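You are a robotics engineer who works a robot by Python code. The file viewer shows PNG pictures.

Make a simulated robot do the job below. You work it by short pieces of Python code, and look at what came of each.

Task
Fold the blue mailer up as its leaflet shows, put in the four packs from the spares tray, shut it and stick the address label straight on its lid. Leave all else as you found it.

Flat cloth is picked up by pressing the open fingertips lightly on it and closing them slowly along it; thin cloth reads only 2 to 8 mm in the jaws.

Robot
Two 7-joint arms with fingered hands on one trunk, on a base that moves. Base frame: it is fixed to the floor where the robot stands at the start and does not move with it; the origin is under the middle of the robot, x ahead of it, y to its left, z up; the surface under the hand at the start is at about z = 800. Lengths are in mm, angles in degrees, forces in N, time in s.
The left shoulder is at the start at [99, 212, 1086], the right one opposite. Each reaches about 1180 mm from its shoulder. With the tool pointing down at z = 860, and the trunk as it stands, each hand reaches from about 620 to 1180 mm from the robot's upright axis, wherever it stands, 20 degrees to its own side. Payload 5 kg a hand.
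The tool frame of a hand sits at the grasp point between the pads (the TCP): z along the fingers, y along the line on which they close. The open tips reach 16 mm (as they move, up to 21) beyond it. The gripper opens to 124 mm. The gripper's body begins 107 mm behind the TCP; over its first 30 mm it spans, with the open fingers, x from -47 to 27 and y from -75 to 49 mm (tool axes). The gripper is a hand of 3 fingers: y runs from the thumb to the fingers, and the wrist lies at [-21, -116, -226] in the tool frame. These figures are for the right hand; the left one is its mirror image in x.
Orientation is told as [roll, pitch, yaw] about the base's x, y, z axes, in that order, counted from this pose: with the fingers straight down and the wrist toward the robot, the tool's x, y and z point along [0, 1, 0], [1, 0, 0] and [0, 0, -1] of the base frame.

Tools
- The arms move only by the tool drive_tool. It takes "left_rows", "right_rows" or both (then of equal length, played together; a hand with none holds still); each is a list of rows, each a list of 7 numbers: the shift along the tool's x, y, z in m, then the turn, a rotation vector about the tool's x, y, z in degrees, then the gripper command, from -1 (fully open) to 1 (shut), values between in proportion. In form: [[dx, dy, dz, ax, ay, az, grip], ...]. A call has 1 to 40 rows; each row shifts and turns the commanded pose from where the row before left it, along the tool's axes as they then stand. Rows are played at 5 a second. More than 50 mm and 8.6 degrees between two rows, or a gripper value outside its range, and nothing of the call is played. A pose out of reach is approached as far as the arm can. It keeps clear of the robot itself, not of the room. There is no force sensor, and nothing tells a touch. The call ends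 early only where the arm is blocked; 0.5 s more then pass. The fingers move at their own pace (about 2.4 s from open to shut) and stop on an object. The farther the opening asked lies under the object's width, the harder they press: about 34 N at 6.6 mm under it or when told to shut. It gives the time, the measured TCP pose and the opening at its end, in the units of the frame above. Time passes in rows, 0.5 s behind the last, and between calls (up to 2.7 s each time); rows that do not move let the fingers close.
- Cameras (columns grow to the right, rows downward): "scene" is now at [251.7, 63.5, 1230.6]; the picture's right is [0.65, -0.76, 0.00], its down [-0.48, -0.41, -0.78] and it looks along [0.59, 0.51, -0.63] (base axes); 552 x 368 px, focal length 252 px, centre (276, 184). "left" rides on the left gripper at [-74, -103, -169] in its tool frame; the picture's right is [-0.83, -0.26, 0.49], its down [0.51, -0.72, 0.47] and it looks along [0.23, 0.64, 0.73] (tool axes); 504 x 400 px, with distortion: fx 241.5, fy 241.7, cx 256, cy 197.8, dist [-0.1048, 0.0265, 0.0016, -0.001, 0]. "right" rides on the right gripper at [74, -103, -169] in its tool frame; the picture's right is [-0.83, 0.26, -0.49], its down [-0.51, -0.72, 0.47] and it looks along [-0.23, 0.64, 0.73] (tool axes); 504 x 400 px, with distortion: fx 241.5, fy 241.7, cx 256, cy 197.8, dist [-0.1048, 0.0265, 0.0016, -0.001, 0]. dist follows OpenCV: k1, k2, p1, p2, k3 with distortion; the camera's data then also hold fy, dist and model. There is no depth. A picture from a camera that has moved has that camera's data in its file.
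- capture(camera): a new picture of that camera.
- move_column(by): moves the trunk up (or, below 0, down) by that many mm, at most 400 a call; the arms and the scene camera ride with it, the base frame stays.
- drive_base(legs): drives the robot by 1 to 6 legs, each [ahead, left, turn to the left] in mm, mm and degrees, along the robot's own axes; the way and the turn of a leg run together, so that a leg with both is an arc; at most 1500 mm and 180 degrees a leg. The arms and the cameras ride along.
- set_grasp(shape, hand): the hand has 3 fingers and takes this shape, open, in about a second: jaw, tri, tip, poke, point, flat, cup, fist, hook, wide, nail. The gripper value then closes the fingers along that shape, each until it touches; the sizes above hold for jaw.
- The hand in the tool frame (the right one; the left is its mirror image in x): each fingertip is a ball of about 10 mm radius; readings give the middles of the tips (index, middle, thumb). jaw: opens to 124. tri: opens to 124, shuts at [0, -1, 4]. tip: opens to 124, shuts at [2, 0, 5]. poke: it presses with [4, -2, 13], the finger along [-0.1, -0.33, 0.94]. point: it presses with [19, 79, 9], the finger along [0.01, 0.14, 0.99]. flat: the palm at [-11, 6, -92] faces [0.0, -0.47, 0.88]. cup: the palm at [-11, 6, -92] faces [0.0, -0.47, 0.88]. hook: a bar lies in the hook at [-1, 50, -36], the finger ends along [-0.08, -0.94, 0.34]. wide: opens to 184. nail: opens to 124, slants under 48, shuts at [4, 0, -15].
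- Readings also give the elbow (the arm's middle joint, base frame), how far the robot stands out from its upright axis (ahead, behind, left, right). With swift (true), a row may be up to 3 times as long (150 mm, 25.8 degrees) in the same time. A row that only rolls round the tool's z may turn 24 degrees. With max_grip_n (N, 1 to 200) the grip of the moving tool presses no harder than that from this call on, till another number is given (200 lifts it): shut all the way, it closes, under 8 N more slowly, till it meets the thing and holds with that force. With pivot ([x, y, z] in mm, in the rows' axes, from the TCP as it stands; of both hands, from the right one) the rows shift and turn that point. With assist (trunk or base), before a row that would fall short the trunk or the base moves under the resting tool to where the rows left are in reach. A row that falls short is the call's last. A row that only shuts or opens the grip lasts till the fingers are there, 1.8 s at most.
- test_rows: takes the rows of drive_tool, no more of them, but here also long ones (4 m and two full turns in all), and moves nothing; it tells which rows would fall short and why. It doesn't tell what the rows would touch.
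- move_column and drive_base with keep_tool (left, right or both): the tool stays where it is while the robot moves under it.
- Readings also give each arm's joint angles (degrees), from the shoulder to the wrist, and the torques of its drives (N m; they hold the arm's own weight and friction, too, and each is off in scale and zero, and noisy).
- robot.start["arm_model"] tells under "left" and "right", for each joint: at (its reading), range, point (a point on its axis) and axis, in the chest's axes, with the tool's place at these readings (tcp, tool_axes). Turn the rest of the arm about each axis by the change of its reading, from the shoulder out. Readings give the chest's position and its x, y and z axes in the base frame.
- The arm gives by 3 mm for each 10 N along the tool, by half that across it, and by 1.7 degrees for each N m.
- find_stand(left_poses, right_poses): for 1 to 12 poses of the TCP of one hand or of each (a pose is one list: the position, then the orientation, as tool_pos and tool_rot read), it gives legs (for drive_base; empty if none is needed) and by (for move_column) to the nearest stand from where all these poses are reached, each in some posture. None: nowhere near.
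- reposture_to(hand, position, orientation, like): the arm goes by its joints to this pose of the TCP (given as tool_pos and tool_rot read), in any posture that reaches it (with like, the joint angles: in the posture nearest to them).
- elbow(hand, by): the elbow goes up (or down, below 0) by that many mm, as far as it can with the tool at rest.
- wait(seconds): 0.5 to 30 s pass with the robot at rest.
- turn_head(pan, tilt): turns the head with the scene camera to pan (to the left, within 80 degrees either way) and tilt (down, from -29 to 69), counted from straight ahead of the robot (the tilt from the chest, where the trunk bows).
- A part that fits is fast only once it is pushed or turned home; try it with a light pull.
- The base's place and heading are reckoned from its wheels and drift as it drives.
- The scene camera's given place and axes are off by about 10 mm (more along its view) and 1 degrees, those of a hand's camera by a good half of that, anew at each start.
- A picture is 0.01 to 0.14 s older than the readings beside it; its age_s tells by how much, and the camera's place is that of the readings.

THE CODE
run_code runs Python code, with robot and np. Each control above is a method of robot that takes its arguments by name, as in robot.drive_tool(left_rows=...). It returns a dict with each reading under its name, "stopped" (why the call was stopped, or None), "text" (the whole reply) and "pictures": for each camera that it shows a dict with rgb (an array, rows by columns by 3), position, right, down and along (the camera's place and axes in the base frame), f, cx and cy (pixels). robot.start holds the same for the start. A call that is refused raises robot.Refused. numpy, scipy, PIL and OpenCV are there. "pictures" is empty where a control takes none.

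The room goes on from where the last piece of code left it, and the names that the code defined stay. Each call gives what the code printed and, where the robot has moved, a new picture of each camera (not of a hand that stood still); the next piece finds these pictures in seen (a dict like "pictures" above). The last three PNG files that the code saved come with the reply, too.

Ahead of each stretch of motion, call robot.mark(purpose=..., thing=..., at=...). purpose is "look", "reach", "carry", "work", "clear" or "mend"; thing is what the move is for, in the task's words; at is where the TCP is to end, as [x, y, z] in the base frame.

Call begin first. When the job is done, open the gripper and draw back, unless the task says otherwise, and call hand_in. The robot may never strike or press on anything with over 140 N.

Request:
begin()

```text
The code runs in /workdir/runs/start0.
t: 0.0
left_tool_pos: [488.5, 626.7, 1035.6]
left_tool_rot: [0.0, 0.0, 0.0]
left_opening: 123.6
left_shape: jaw
left_fingertips: [[-9.5, 71.4, 4.4], [15.0, 71.6, 4.8], [-0.2, -71.4, 2.4]]
left_joint angles: [21.8, 67.3, 60.1, 117.0, 80.3, -102.0, 7.1]
left_joint torques: [11.13, 37.96, 18.99, 1.24, -0.25, 1.52, 0.16]
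left_elbow: [78.5, 663.8, 929.3]
right_tool_pos: [601.0, 33.5, 990.8]
right_tool_rot: [0.0, 0.0, 0.0]
right_opening: 123.9
right_shape: jaw
right_fingertips: [[9.2, 71.0, 4.3], [-16.1, 71.6, 4.8], [-0.2, -71.8, 2.6]]
right_joint angles: [118.9, 26.0, -63.8, 128.7, 59.2, -115.2, 86.3]
right_joint torques: [35.93, -0.14, 16.53, 0.81, -1.52, 0.11, 0.33]
right_elbow: [538.7, -392.7, 1043.9]
trunk travel left (down, up): [-275.0, 288.0]
robot x, y, heading: [-0.9, -0.5, 0.2]
stands out: [696.0, 297.0, 752.0, 478.0]
chest position: [82.3, -0.4, 1098.5]
chest axes: [[0.8074, 0.0, -0.59], [0.0, 1.0, 0.0], [0.59, 0.0, 0.8074]]
head pan, tilt: [40.7, 38.9]
at 0 s; pictures: scene, right, left
```

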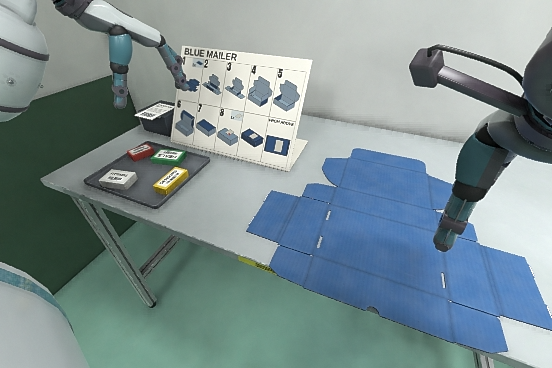

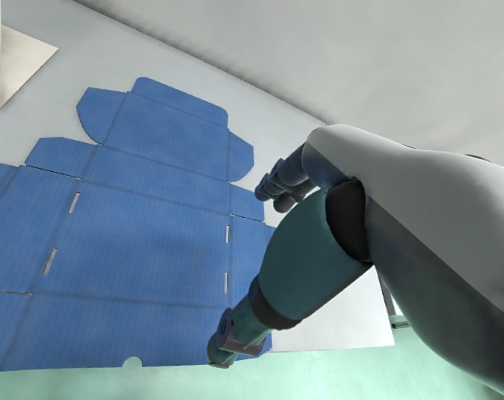

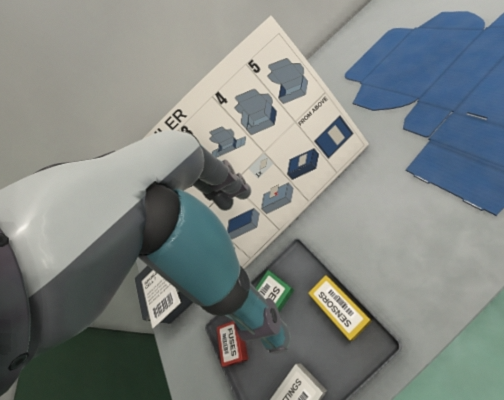

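```python
import numpy as np, cv2, json
from PIL import Image
print(robot.start.keys())
print(robot.start['text'])
print(json.dumps(robot.start['arm_model'],default=lambda o:o.tolist() if hasattr(o,'tolist') else str(o)))
for k,p in robot.start['pictures'].items():
    print(k,{a:(b if a!='rgb' else b.shape) for a,b in p.items()})
p=robot.start['pictures']['scene']
im=Image.fromarray(p['rgb'])
im.crop((160,30,330,185)).resize((170*7,155*7),Image.LANCZOS).save('a.png')
im=Image.fromarray(robot.start['pictures']['left']['rgb'])
im.crop((130,10,380,280)).resize((1000,1080),Image.LANCZOS).save('b.png')
```

```text
dict_keys(['stopped', 'text', 't', 'left_tool_pos', 'left_tool_rot', 'left_opening', 'left_shape', 'left_fingertips', 'left_joint angles', 'left_joint torques', 'left_elbow', 'right_tool_pos', 'right_tool_rot', 'right_opening', 'right_shape', 'right_fingertips', 'right_joint angles', 'right_joint torques', 'right_elbow', 'trunk travel left (down, up)', 'robot x, y, heading', 'stands out', 'chest position', 'chest axes', 'head pan, tilt', 'pictures', 'arm_model'])
t: 0.0
left_tool_pos: [488.5, 626.7, 1035.6]
left_tool_rot: [0.0, 0.0, 0.0]
left_opening: 123.6
left_shape: jaw
left_fingertips: [[-9.5, 71.4, 4.4], [15.0, 71.6, 4.8], [-0.2, -71.4, 2.4]]
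left_joint angles: [21.8, 67.3, 60.1, 117.0, 80.3, -102.0, 7.1]
left_joint torques: [11.13, 37.96, 18.99, 1.24, -0.25, 1.52, 0.16]
left_elbow: [78.5, 663.8, 929.3]
right_tool_pos: [601.0, 33.5, 990.8]
right_tool_rot: [0.0, 0.0, 0.0]
right_opening: 123.9
right_shape: jaw
right_fingertips: [[9.2, 71.0, 4.3], [-16.1, 71.6, 4.8], [-0.2, -71.8, 2.6]]
right_joint angles: [118.9, 26.0, -63.8, 128.7, 59.2, -115.2, 86.3]
right_joint torques: [35.93, -0.14, 16.53, 0.81, -1.52, 0.11, 0.33]
right_elbow: [538.7, -392.7, 1043.9]
trunk travel left (down, up): [-275.0, 288.0]
robot x, y, heading: [-0.9, -0.5, 0.2]
stands out: [696.0, 297.0, 752.0, 478.0]
chest position: [82.3, -0.4, 1098.5]
chest axes: [[0.8074, 0.0, -0.59], [0.0, 1.0, 0.0], [0.59, 0.0, 0.8074]]
head pan, tilt: [40.7, 38.9]
{"left": {"at": [21.78, 67.31, 60.14, 117.01, 80.33, -101.99, 7.09], "range": [[-66.0, 170.0], [-23.0, 147.0], [-147.0, 147.0], [2.0, 144.0], [-164.0, 164.0], [-115.0, 115.0], [-172.0, 172.0]], "point": [[20.0, 127.9, 0.0], [20.0, 211.7, 0.0], [40.5, 344.1, -51.4], [94.4, 665.1, -138.1], [113.3, 683.0, 5.4], [138.1, 646.7, 302.5], [190.7, 646.7, 286.5]], "axis": [[0.0, -1.0, 0.0], [0.9286, 0.0, 0.3711], [-0.1432, -0.9226, 0.3582], [0.9758, -0.1921, -0.1047], [-0.0824, 0.1209, -0.9892], [-0.0359, -0.9923, -0.1183], [-0.9571, 0.0001, 0.2897]], "slides": [false, false, false, false, false, false, false], "tcp": [364.6, 625.3, 188.7], "tool_axes": [[0.0001, 1.0, 0.0001], [0.8074, -0.0001, 0.5901], [0.5901, 0.0, -0.8074]]}, "right": {"at": [118.86, 25.99, -63.78, 128.65, 59.18, -115.16, 86.31], "range": [[-66.0, 170.0], [-23.0, 147.0], [-147.0, 147.0], [2.0, 144.0], [-164.0, 164.0], [-115.0, 115.0], [-172.0, 172.0]], "point": [[20.0, -128.0, 0.0], [20.0, -211.7, 0.0], [133.0, -274.6, 62.3], [401.3, -392.4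, 228.3], [371.3, -258.9, 278.7], [254.4, 12.3, 332.6], [307.0, 12.3, 316.6]], "axis": [[0.0, -1.0, 0.0], [0.4827, 0.0, -0.8758], [0.7873, -0.4382, 0.4339], [-0.6026, -0.3972, 0.6922], [-0.3894, 0.9034, 0.1794], [0.2895, -0.0648, 0.955], [0.957, -0.0005, -0.2902]], "slides": [false, false, false, false, false, false, false], "tcp": [480.9, 33.6, 218.7], "tool_axes": [[0.0007, 1.0, 0.0003], [0.8077, -0.0007, 0.5896], [0.5896, -0.0002, -0.8077]]}}
scene {'position': array([ 251.7,   63.5, 1230.6]), 'right': array([ 0.6519, -0.7583,  0.    ]), 'down': array([-0.4766, -0.4097, -0.7778]), 'along': array([ 0.5898,  0.507 , -0.6285]), 'f': 252.4, 'cx': 276.0, 'cy': 184.0, 'age_s': 0.035, 'rgb': (368, 552, 3)}
right {'position': array([ 495.7,  107.1, 1159.5]), 'right': array([ 0.2627, -0.8305,  0.4912]), 'down': array([-0.7209, -0.5073, -0.4721]), 'along': array([ 0.6413, -0.2301, -0.732 ]), 'f': 241.5, 'cx': 256.0, 'cy': 197.8, 'fy': 241.7, 'dist': array([-0.1048,  0.0265,  0.0016, -0.001 ,  0.    ]), 'model': 'radial', 'age_s': 0.024, 'rgb': (400, 504, 3)}
left {'position': array([ 383.1,  551.6, 1204.6]), 'right': array([-0.2624, -0.83  , -0.4922]), 'down': array([-0.7205,  0.5079, -0.4723]), 'along': array([ 0.642 ,  0.2308, -0.7312]), 'f': 241.5, 'cx': 256.0, 'cy': 197.8, 'fy': 241.7, 'dist': array([-0.1048,  0.0265,  0.0016, -0.001 ,  0.    ]), 'model': 'radial', 'age_s': 0.028, 'rgb': (400, 504, 3)}
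at 0 s; pictures: a.png, b.png
```

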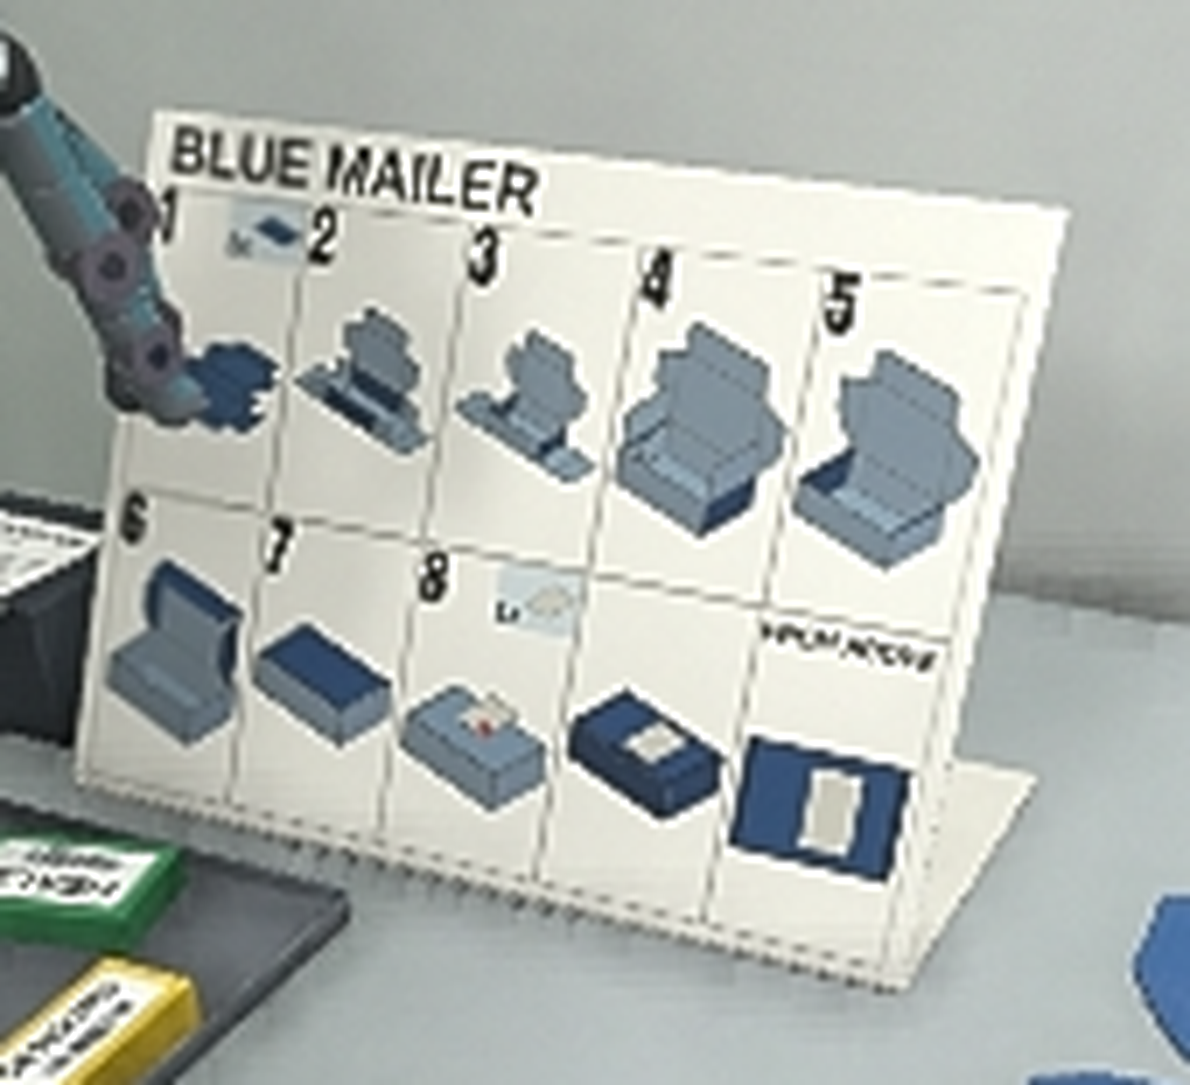

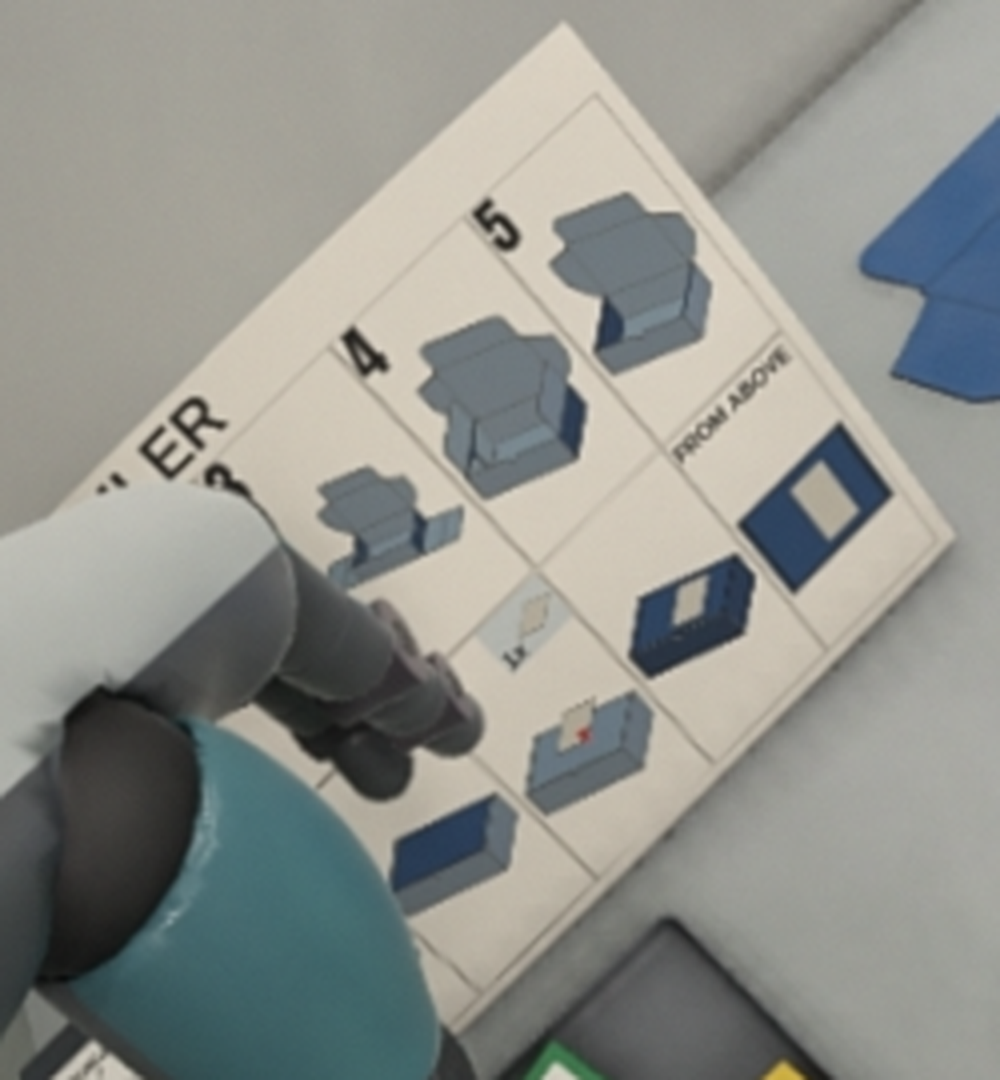

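```python
from scipy.spatial.transform import Rotation as Rot
def proj(p,X):
    X=np.asarray(X,float); d=X-p['position']
    x=d@p['right']; y=d@p['down']; z=d@p['along']
    x=x/z;y=y/z
    if 'dist' in p and p['dist'] is not None:
        k1,k2,p1,p2,k3=p['dist']; r2=x*x+y*y
        s=1+k1*r2+k2*r2*r2+k3*r2**3
        x,y=x*s+2*p1*x*y+p2*(r2+2*x*x), y*s+p1*(r2+2*y*y)+2*p2*x*y
    u=p['f']*x+p['cx']; v=p.get('fy',p['f'])*y+p['cy']
    u=np.where(z>1,u,-1e4); v=np.where(z>1,v,-1e4)
    return np.stack([u,v],-1)
def ray(p,uv):
    K=np.array([[p['f'],0,p['cx']],[0,p.get('fy',p['f']),p['cy']],[0,0,1]])
    D=np.array(p['dist']) if 'dist' in p else np.zeros(5)
    q=cv2.undistortPointsIter(np.array(uv,float).reshape(-1,1,2),K,D,None,None,(3,50,1e-9)).reshape(-1,2)
    d=q[:,:1]*p['right']+q[:,1:]*p['down']+p['along']
    return d/np.linalg.norm(d,axis=1,keepdims=True)
def onz(p,uv,z=800):
    d=ray(p,uv); t=(z-p['position'][2])/d[:,2]
    return p['position']+d*t[:,None]
def tri(obs):
    A=np.zeros((3,3));b=np.zeros(3)
    for p,uv in obs:
        d=ray(p,uv)[0];M=np.eye(3)-np.outer(d,d);A+=M;b+=M@p['position']
    X=np.linalg.solve(A,b)
    return X,[np.round(proj(p,X)-uv,1) for p,uv in obs]
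def top(p,xr,yr,z=800,s=1.5,grid=50):
    xs=np.arange(xr[1],xr[0],-1/s); ys=np.arange(yr[1],yr[0],-1/s)
    Y,X=np.meshgrid(ys,xs); P=np.stack([X,Y,np.full_like(X,z)],-1)
    uv=proj(p,P).astype(np.float32)
    im=cv2.remap(p['rgb'],uv[...,0]-0.0,uv[...,1]-0.0,cv2.INTER_CUBIC)
    im=np.ascontiguousarray(im)
    if grid:
        for x in range(int(np.ceil(xr[0]/grid))*grid,xr[1],grid):
            r=int((xr[1]-x)*s); cv2.line(im,(0,r),(8,r),(255,0,0),1); cv2.putText(im,str(x),(10,r+4),0,0.4,(255,0,0),1)
            for y in range(int(np.ceil(yr[0]/grid))*grid,yr[1],grid):
                c=int((yr[1]-y)*s); cv2.drawMarker(im,(c,r),(255,60,0),0,5,1)
        for y in range(int(np.ceil(yr[0]/grid))*grid,yr[1],grid):
            c=int((yr[1]-y)*s); cv2.putText(im,str(y),(c-12,12),0,0.4,(255,0,0),1)
    return im
def save(im,n): Image.fromarray(im).save(n)
def crop(p,box,s=4,n='a.png',grid=20):
    x0,y0,x1,y1=box
    im=np.array(Image.fromarray(p['rgb']).crop(box).resize(((x1-x0)*s,(y1-y0)*s),Image.BICUBIC))
    if grid:
        for x in range(int(np.ceil(x0/grid))*grid,x1,grid):
            c=int((x-x0+0.5)*s); cv2.line(im,(c,0),(c,6),(255,0,0),1); cv2.putText(im,str(x),(c-10,18),0,0.4,(255,0,0),1)
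        for y in range(int(np.ceil(y0/grid))*grid,y1,grid):
            r=int((y-y0+0.5)*s); cv2.line(im,(0,r),(6,r),(255,0,0),1); cv2.putText(im,str(y),(8,r+4),0,0.4,(255,0,0),1)
    if n: save(im,n)
    return im
S0=robot.start['pictures']
save(top(S0['scene'],(350,1100),(-350,450)),'a.png')
save(top(S0['right'],(350,1100),(-350,450)),'b.png')
save(top(S0['left'],(350,1100),(100,900)),'c.png')
```

```text
at 0 s; pictures: a.png, b.png, c.png
```

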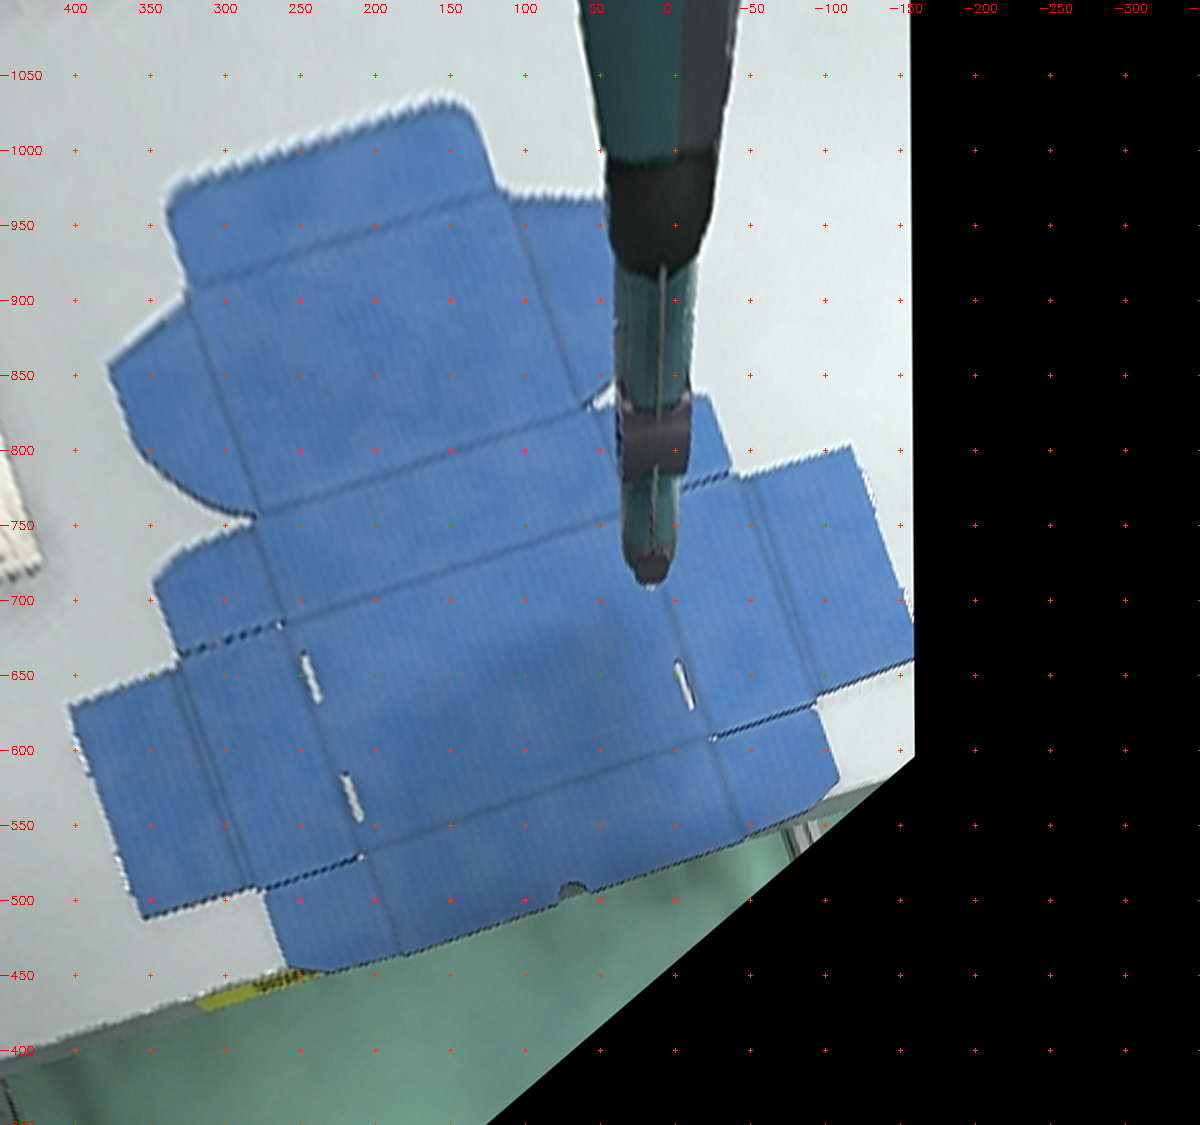

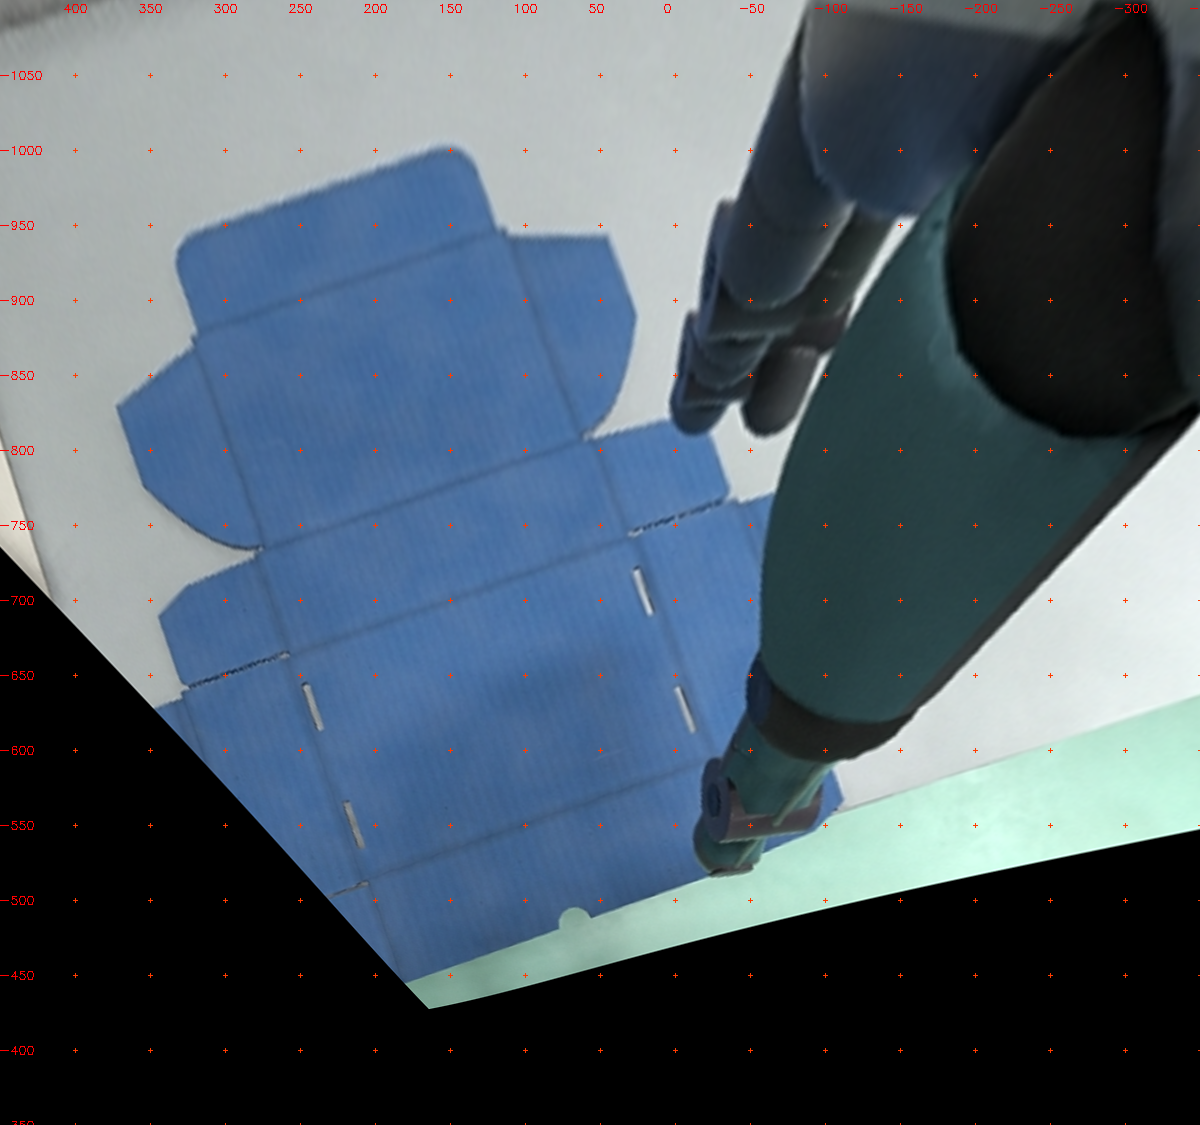

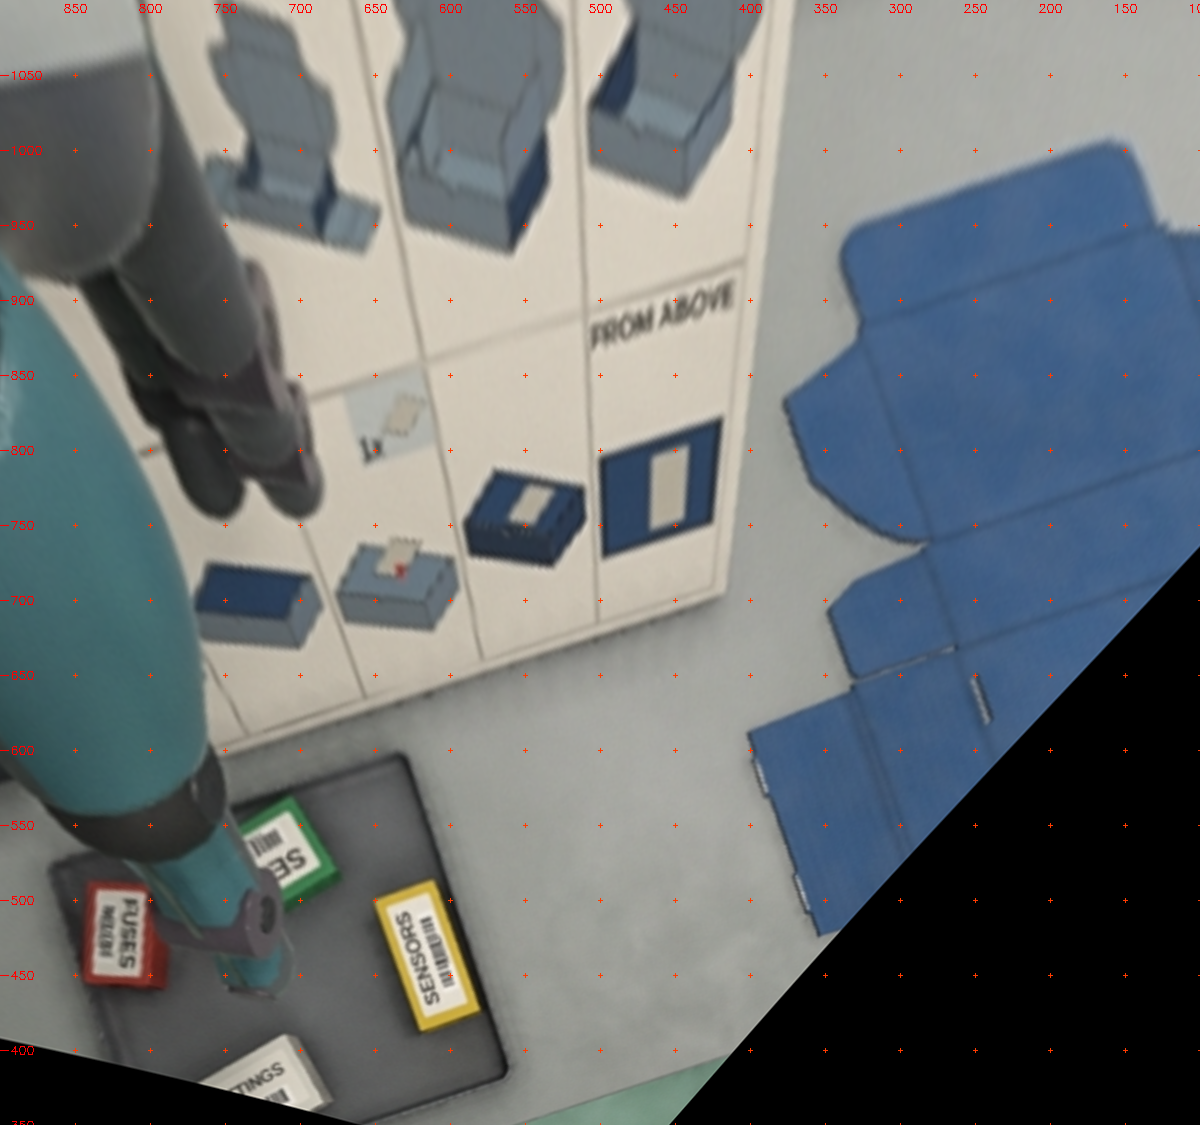

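```python
crop(S0['scene'],(30,80,230,230),5,'a.png')
crop(S0['scene'],(230,130,552,368),4,'b.png')
crop(S0['left'],(100,220,420,400),4,'c.png')
print([m for m in dir(robot) if not m.startswith('_')])
```

```text
['Refused', 'start']
at 0 s; pictures: a.png, b.png, c.png
```

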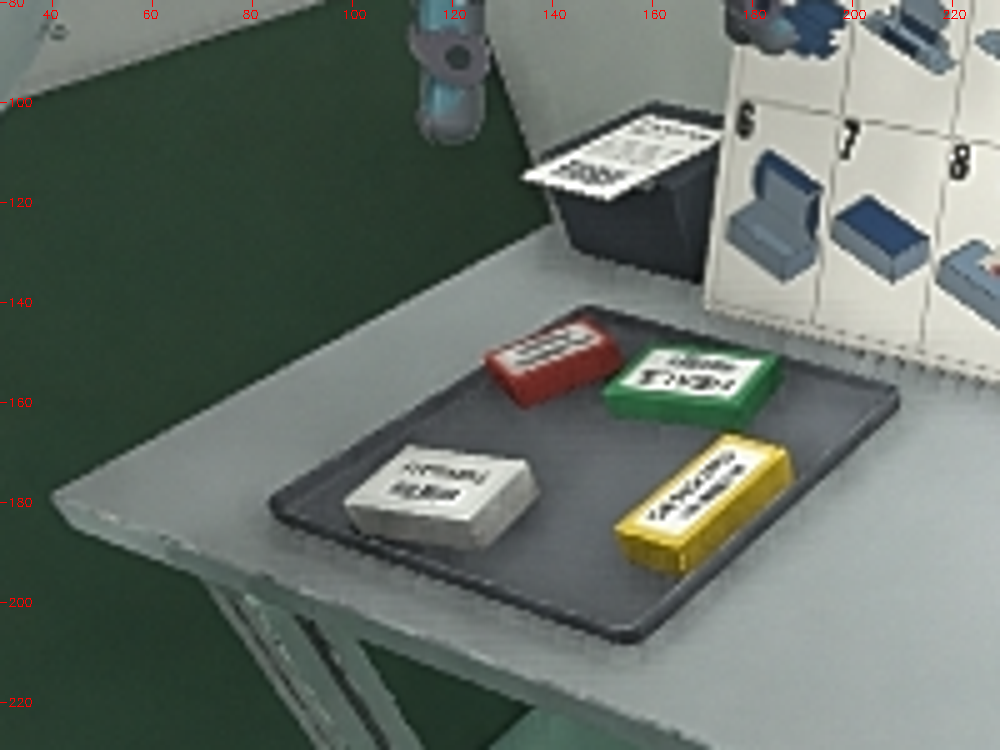

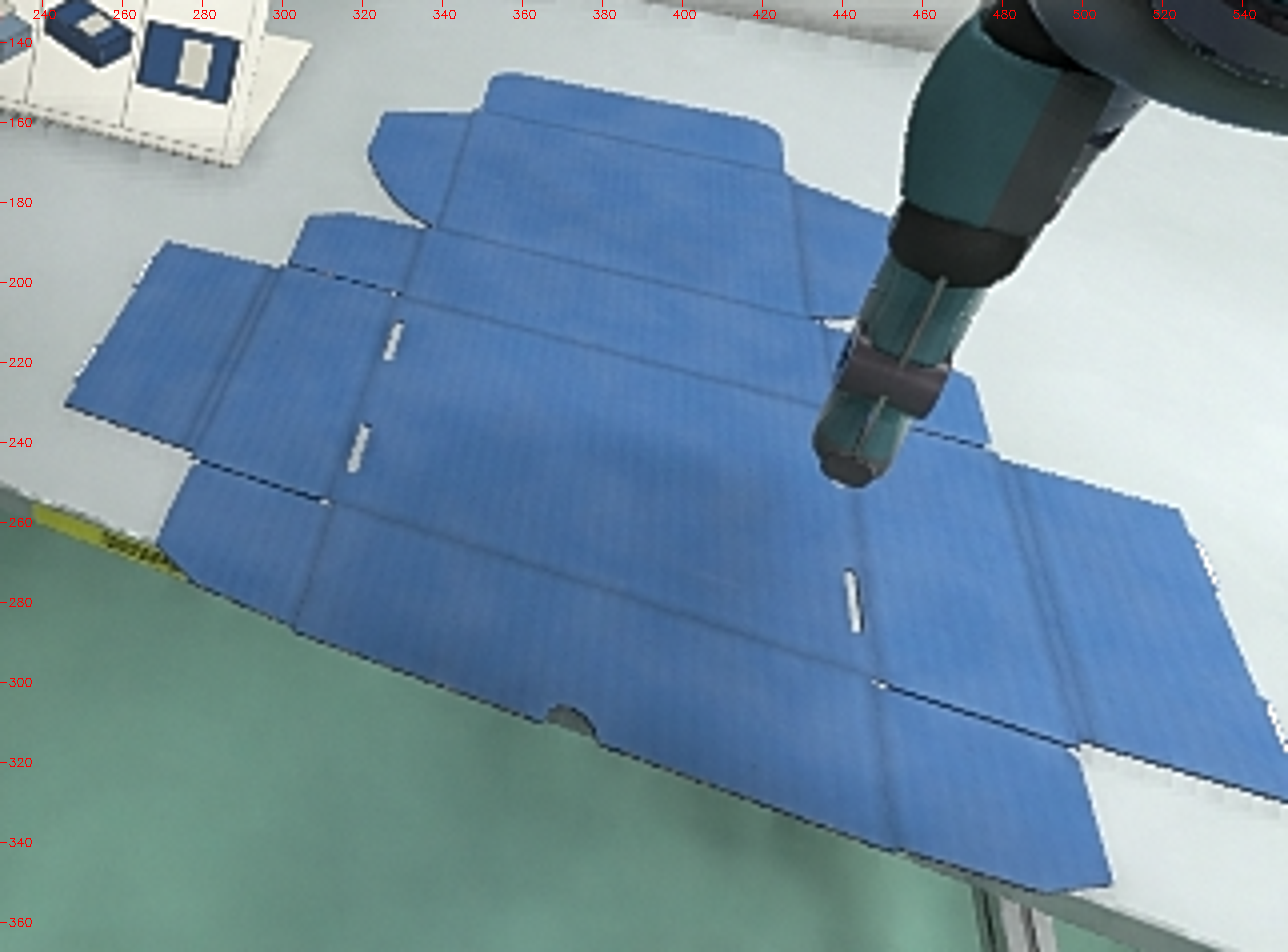

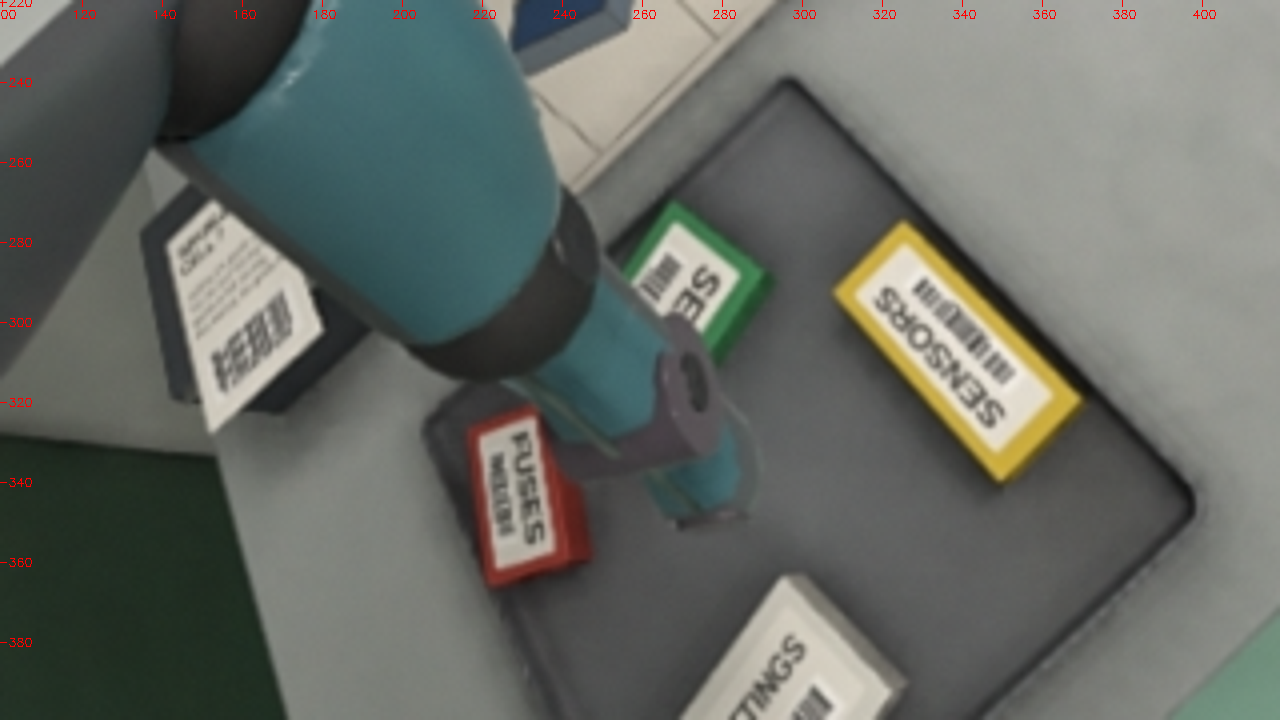

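```python
from scipy.optimize import least_squares
AM=robot.start['arm_model']
R0=np.array([[0,1,0],[1,0,0],[0,0,-1.]]).T   # columns tool x,y,z
def rpy2R(r): return Rot.from_euler('xyz',r,degrees=True).as_matrix()@R0
def R2rpy(R): return Rot.from_matrix(R@R0.T).as_euler('xyz',degrees=True)
def rotv(a,deg):
    a=np.asarray(a,float); return Rot.from_rotvec(a/np.linalg.norm(a)*np.radians(deg)).as_matrix()
Rx=lambda d:rotv([1,0,0],d); Ry=lambda d:rotv([0,1,0],d); Rz=lambda d:rotv([0,0,1],d)
def fk(h,q,cp,cR,full=False):
    m=AM[h]; R=np.eye(3); t=np.zeros(3); pts=[];axs=[]
    for i in range(7):
        a=np.array(m['axis'][i]); a=a/np.linalg.norm(a); p=np.array(m['point'][i])
        pts.append(cp+cR@(R@p+t)); axs.append(cR@R@a)
        th=np.radians(q[i]-m['at'][i]); K=np.array([[0,-a[2],a[1]],[a[2],0,-a[0]],[-a[1],a[0],0]])
        Ri=np.eye(3)+np.sin(th)*K+(1-np.cos(th))*K@K
        t=t+R@(p-Ri@p); R=R@Ri
    P=cp+cR@(R@np.array(m['tcp'])+t); TR=cR@R@np.array(m['tool_axes']).T
    return (P,TR,np.array(pts),np.array(axs)) if full else (P,TR)
st=robot.start
cp=np.array(st['chest position']); cR=np.array(st['chest axes']).T
for h in ('left','right'):
    P,TR,pts,axs=fk(h,st[h+'_joint angles'],cp,cR,True); print(h,P.round(1),R2rpy(TR).round(1)); print(pts.round(0)); print(((pts-P)@TR).round(0)[4:], (axs@TR).round(2)[4:])
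def ik(h,P,R,q0,cp,cR,it=120):
    rg=np.array(AM[h]['range']); q=np.array(q0,float); mid=rg.mean(1); half=(rg[:,1]-rg[:,0])/2
    for k in range(it):
        p,r,pts,axs=fk(h,q,cp,cR,True)
        e=np.r_[(P-p)/300,Rot.from_matrix(R@r.T).as_rotvec()]
        J=np.vstack([np.cross(axs,p-pts).T/300,axs.T])
        n=np.linalg.norm(e); e=e*min(1,0.3/max(n,1e-9))
        u=(q-mid)/half; g=-0.05*u**5*(k<it-20)
        Jp=J.T@np.linalg.inv(J@J.T+1e-3*np.eye(6))
        dq=Jp@e+(np.eye(7)-Jp@J)@g*3
        q=np.clip(q+np.degrees(dq),rg[:,0],rg[:,1])
    p,r=fk(h,q,cp,cR)
    return q,np.linalg.norm(P-p),np.degrees(np.linalg.norm(Rot.from_matrix(R@r.T).as_rotvec())),np.min(half-abs(q-mid))
def Rzy(z,y):
    z=np.array(z,float);z/=np.linalg.norm(z);y=np.array(y,float);y-=z*(y@z);y/=np.linalg.norm(y);return np.c_[np.cross(y,z),y,z]
tests={'front horiz':([-150,0,0],Rzy([1,0,-0.3],[0,0,1])),
'front 45':([-120,0,0],Rzy([1,0,-1],[0,0,1])),
'down c':([0,0,15],R0),'down front':([-150,0,15],R0),'down front high':([-80,0,80],R0),
'yaw90 side':([0,-120,30],Rz(90)@R0),'yaw90 side hi':([0,-100,150],Rz(90)@R0),'yaw90 out':([0,-290,15],Rz(90)@R0),
'yaw90 tilt':([0,-150,30],Rzy([0,1,-1],[0,0,1])),
'behind':([110,-80,50],Rzy([-0.4,1,-0.6],[1,0,0])),'behind2':([110,-80,50],Rzy([-0.4,1,-0.6],[0,0,1])),
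'far':([390,0,15],R0),'yaw135':([130,-150,15],Rz(135)@R0)}
for d in (680,760,840):
    print('d',d)
    for n,(p,R) in tests.items():
        q,e1,e2,m=ik('right',np.array(p)+[d,0,800],R,[50,50,-50,100,60,-70,0],cp,cR)
        print('  ',n,q.round(0),round(e1,1),round(e2,1),round(m))
```

```text
left [ 488.1  625.  1035.5] [-0.  0.  0.]
[[  98.  128. 1087.]
 [  98.  211. 1087.]
 [  85.  344. 1033.]
 [  77.  665.  931.]
 [ 177.  683. 1036.]
 [ 372.  646. 1261.]
 [ 405.  646. 1217.]]
[[  58. -311.   -0.]
 [  21. -116. -226.]
 [  21.  -83. -182.]] [[ 0.12 -0.65  0.75]
 [-0.99 -0.1   0.07]
 [ 0.   -0.6  -0.8 ]]
right [599.3  33.  991.5] [-0.1 -0.  -0. ]
[[  98. -128. 1087.]
 [  98. -212. 1087.]
 [ 226. -275. 1070.]
 [ 541. -393. 1046.]
 [ 546. -259. 1105.]
 [ 484.   12. 1217.]
 [ 517.   12. 1173.]]
[[-292.  -53. -113.]
 [ -21. -116. -226.]
 [ -21.  -83. -182.]] [[ 0.9  -0.21 -0.38]
 [-0.06  0.8  -0.6 ]
 [ 0.    0.6   0.8 ]]
d 680
   front horiz [ 23.  21. -48. 134. -96. -50.  81.] 0.0 0.0 10
   front 45 [ 32.  13. -44. 143. -48. -68.  39.] 0.0 0.0 1
   down c [119.  35. -88. 123.  47. -89.  87.] 0.0 0.0 21
   down front [126.  34. -98. 142.  49. -97. 107.] 0.0 0.0 2
   down front high [130.  36. -91. 133.  56. -93.  97.] 0.0 0.0 11
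   yaw90 side [100.  49. -60. 107.  99. -75. -38.] 0.0 0.0 37
   yaw90 side hi [112.  47. -60. 106. 106. -80. -32.] 0.0 0.0 35
   yaw90 out [ 93.  62. -53. 102. 107. -79. -56.] 0.0 0.0 36
   yaw90 tilt [ 61.  34. -10.  99. 116. -80. -62.] 0.0 0.0 35
   behind [ 78.  38. -32.  95.  91. -63.  39.] 0.0 0.0 49
   behind2 [  85.   18.  -21.   57.  128. -103.  -77.] 0.0 0.0 12
   far [112.   6. -61.  45.  40. -68.  35.] 0.0 0.0 29
   yaw135 [117.  32. -78.  66. 117. -99. -97.] 0.0 0.0 16
d 760
   front horiz [ 30.  18. -43. 129. -88. -45.  79.] 0.0 0.0 15
   front 45 [ 42.  14. -41. 136. -40. -69.  42.] 0.0 0.0 8
   down c [115.  33. -83. 111.  46. -86.  77.] 0.0 0.0 29
   down front [122.  36. -92. 132.  47. -93.  96.] 0.0 0.0 12
   down front high [126.  35. -88. 123.  55. -90.  87.] 0.0 0.0 21
   yaw90 side [104.  43. -61.  93. 100. -77. -45.] 0.0 0.0 38
   yaw90 side hi [114.  41. -62.  92. 105. -82. -39.] 0.0 0.0 33
   yaw90 out [100.  54. -57.  88. 107. -82. -61.] 0.0 0.0 33
   yaw90 tilt [ 71.  31. -15.  85. 115. -83. -66.] 0.0 0.0 32
   behind [ 85.  32. -33.  80.  91. -66.  31.] 0.0 0.0 49
   behind2 [ 103.    9.  -18.   19.  116. -115.  -92.] 0.0 0.0 0
   far [126.  -9. 147.   2. 164. -57.  13.] 223.3 41.8 0
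   yaw135 [ 119.   19.  -78.   40.  113. -106. -110.] 0.0 0.0 9
d 840
   front horiz [ 38.  16. -40. 121. -82. -43.  79.] 0.0 0.0 23
   front 45 [ 51.  16. -40. 127. -34. -68.  46.] 0.0 0.0 17
   down c [112.  29. -77.  98.  45. -83.  67.] 0.0 0.0 32
   down front [118.  35. -87. 121.  47. -89.  86.] 0.0 0.0 23
   down front high [123.  33. -84. 111.  53. -87.  77.] 0.0 0.0 28
   yaw90 side [107.  35. -61.  77. 100. -80. -53.] 0.0 0.0 35
   yaw90 side hi [117.  34. -63.  76. 105. -85. -48.] 0.0 0.0 30
   yaw90 out [106.  45. -60.  72. 106. -85. -68.] 0.0 0.0 30
   yaw90 tilt [ 82.  27. -19.  68. 114. -87. -72.] 0.0 0.0 28
   behind [ 93.  24. -33.  61.  91. -70.  22.] 0.0 0.0 45
   behind2 [ 170.  -23.  -28.    2.   94. -115. -172.] 800.6 125.8 0
   far [121. -23. -80.   2. 100. -48. -26.] 361.1 44.1 0
   yaw135 [ 130.  -14.  -72.    2.   89. -114. -151.] 206.7 36.4 0
at 0 s; pictures: none, as the robot has not moved
```

```python
LOG=[]
robot.mark(purpose='look',thing='blue mailer',at=[601,33,991])
r=robot.turn_head(pan=0,tilt=45); print(r['text'])
S1={'scene':robot.capture(camera='scene')['pictures']['scene']}
save(top(S1['scene'],(350,1100),(-400,450)),'a.png')
```

```text
t: 1.5
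left_tool_pos: [488.5, 626.7, 1035.6]
left_tool_rot: [0.0, 0.0, 0.0]
left_opening: 123.6
left_shape: jaw
left_fingertips: [[-9.5, 71.4, 4.4], [15.0, 71.6, 4.8], [-0.2, -71.4, 2.4]]
left_joint angles: [21.8, 67.3, 60.1, 117.0, 80.3, -102.0, 7.1]
left_joint torques: [11.66, 37.82, 19.54, 1.24, -0.22, 1.41, 0.26]
left_elbow: [78.5, 663.8, 929.3]
right_tool_pos: [601.0, 33.5, 990.8]
right_tool_rot: [0.0, 0.0, 0.0]
right_opening: 123.8
right_shape: jaw
right_fingertips: [[9.2, 71.0, 4.3], [-16.1, 71.6, 4.8], [-0.2, -71.8, 2.6]]
right_joint angles: [118.9, 26.0, -63.8, 128.7, 59.2, -115.2, 86.3]
right_joint torques: [36.82, 0.2, 15.28, 0.72, -1.29, 0.21, 0.53]
right_elbow: [538.7, -392.7, 1043.9]
trunk travel left (down, up): [-275.0, 288.0]
robot x, y, heading: [-0.9, -0.5, 0.2]
stands out: [696.0, 297.0, 752.0, 478.0]
chest position: [82.3, -0.4, 1098.5]
chest axes: [[0.8074, 0.0, -0.59], [0.0, 1.0, 0.0], [0.59, 0.0, 0.8074]]
head pan, tilt: [0.1, 45.0]
at 1 s; pictures: scene, a.png
```

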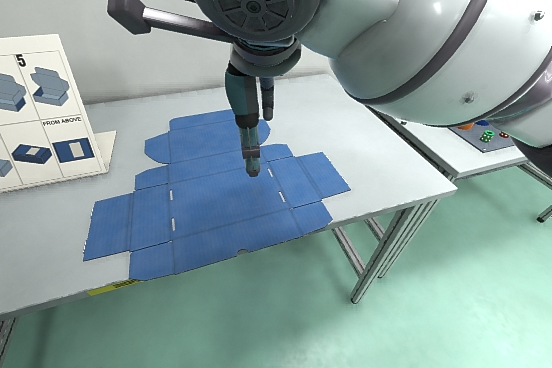

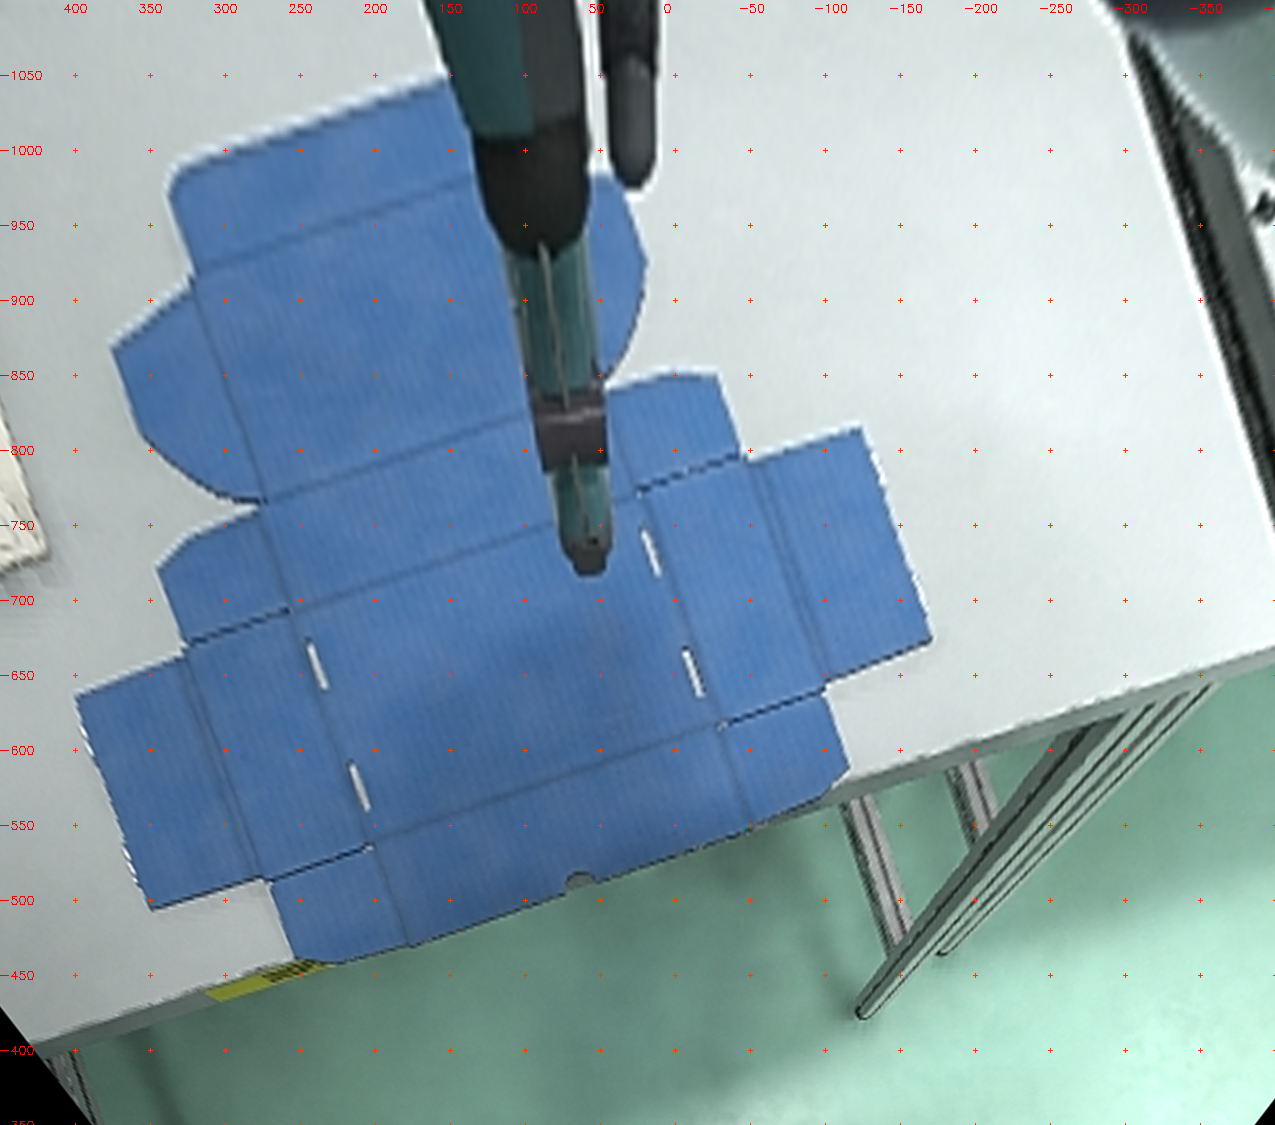

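```python
robot.mark(purpose='reach',thing='blue mailer',at=[523,116,991])
r=robot.drive_base(legs=[[-52,-104,18.8]]); print(r['text'])
cur=r
def snap(cams=('scene','left','right')):
    return {c:robot.capture(camera=c)['pictures'][c] for c in cams}
S2=snap()
```

```text
t: 3.4
left_tool_pos: [225.7, 639.7, 1036.3]
left_tool_rot: [0.0, 0.1, 18.8]
left_opening: 123.6
left_shape: jaw
left_fingertips: [[-9.5, 71.4, 4.4], [15.0, 71.6, 4.8], [-0.2, -71.4, 2.4]]
left_joint angles: [21.8, 67.3, 60.1, 117.0, 80.3, -102.0, 7.1]
left_joint torques: [10.34, 38.6, 19.78, 1.35, -0.25, 1.44, 0.22]
left_elbow: [-179.2, 545.8, 933.4]
right_tool_pos: [523.5, 117.1, 990.2]
right_tool_rot: [0.0, 0.0, 18.9]
right_opening: 123.8
right_shape: jaw
right_fingertips: [[9.2, 71.0, 4.3], [-16.1, 71.6, 4.8], [-0.2, -71.8, 2.6]]
right_joint angles: [118.9, 26.0, -63.8, 128.6, 59.2, -115.2, 86.3]
right_joint torques: [34.56, 0.25, 16.04, 1.64, -1.38, 0.36, 0.43]
right_elbow: [606.9, -304.4, 1045.7]
trunk travel left (down, up): [-275.0, 288.0]
robot x, y, heading: [-35.3, -111.5, 19.0]
stands out: [695.0, 297.0, 752.0, 479.0]
chest position: [44.8, -82.5, 1098.4]
chest axes: [[0.7639, 0.2622, -0.5897], [-0.3243, 0.9459, 0.0004], [0.5579, 0.191, 0.8076]]
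head pan, tilt: [0.1, 45.0]
at 3 s; pictures: scene, right, left
```

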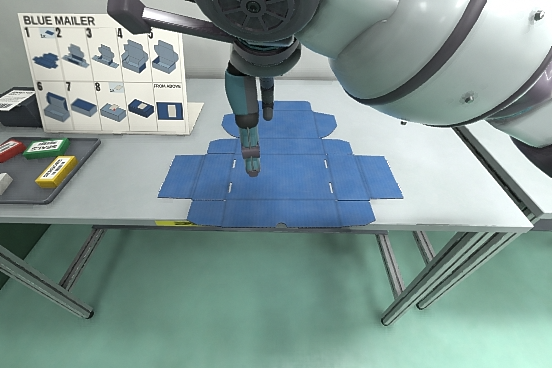

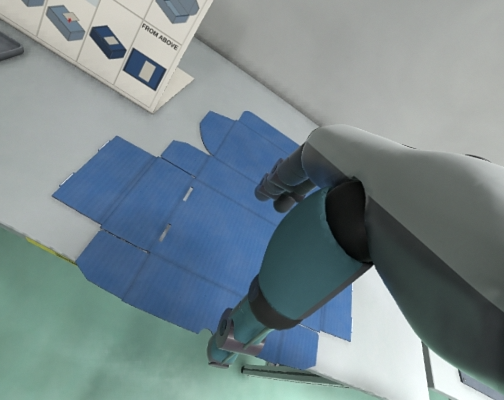

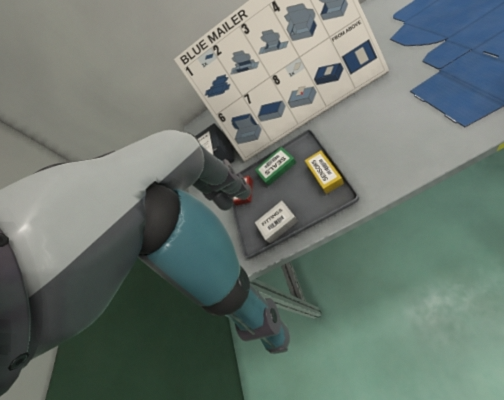

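```python
WR=Rz(19.0); WO=np.array([-35.3,-111.5,0])+WR@np.array([700,0,800])
def toW(p): return (np.asarray(p,float)-WO)@WR
def toB(p): return np.asarray(p,float)@WR.T+WO
def camW(p):
    q=dict(p); q['position']=toW(p['position'])
    for k in ('right','down','along'): q[k]=WR.T@np.array(p[k])
    return q
save(top(camW(S0['right']),(-180,420),(-300,300),0,2),'a.png')
save(top(camW(S2['right']),(-180,420),(-300,300),0,2),'b.png')
crop(S2['scene'],(15,5,205,145),7,'c.png',0)
```

```text
at 3 s; pictures: a.png, b.png, c.png
```

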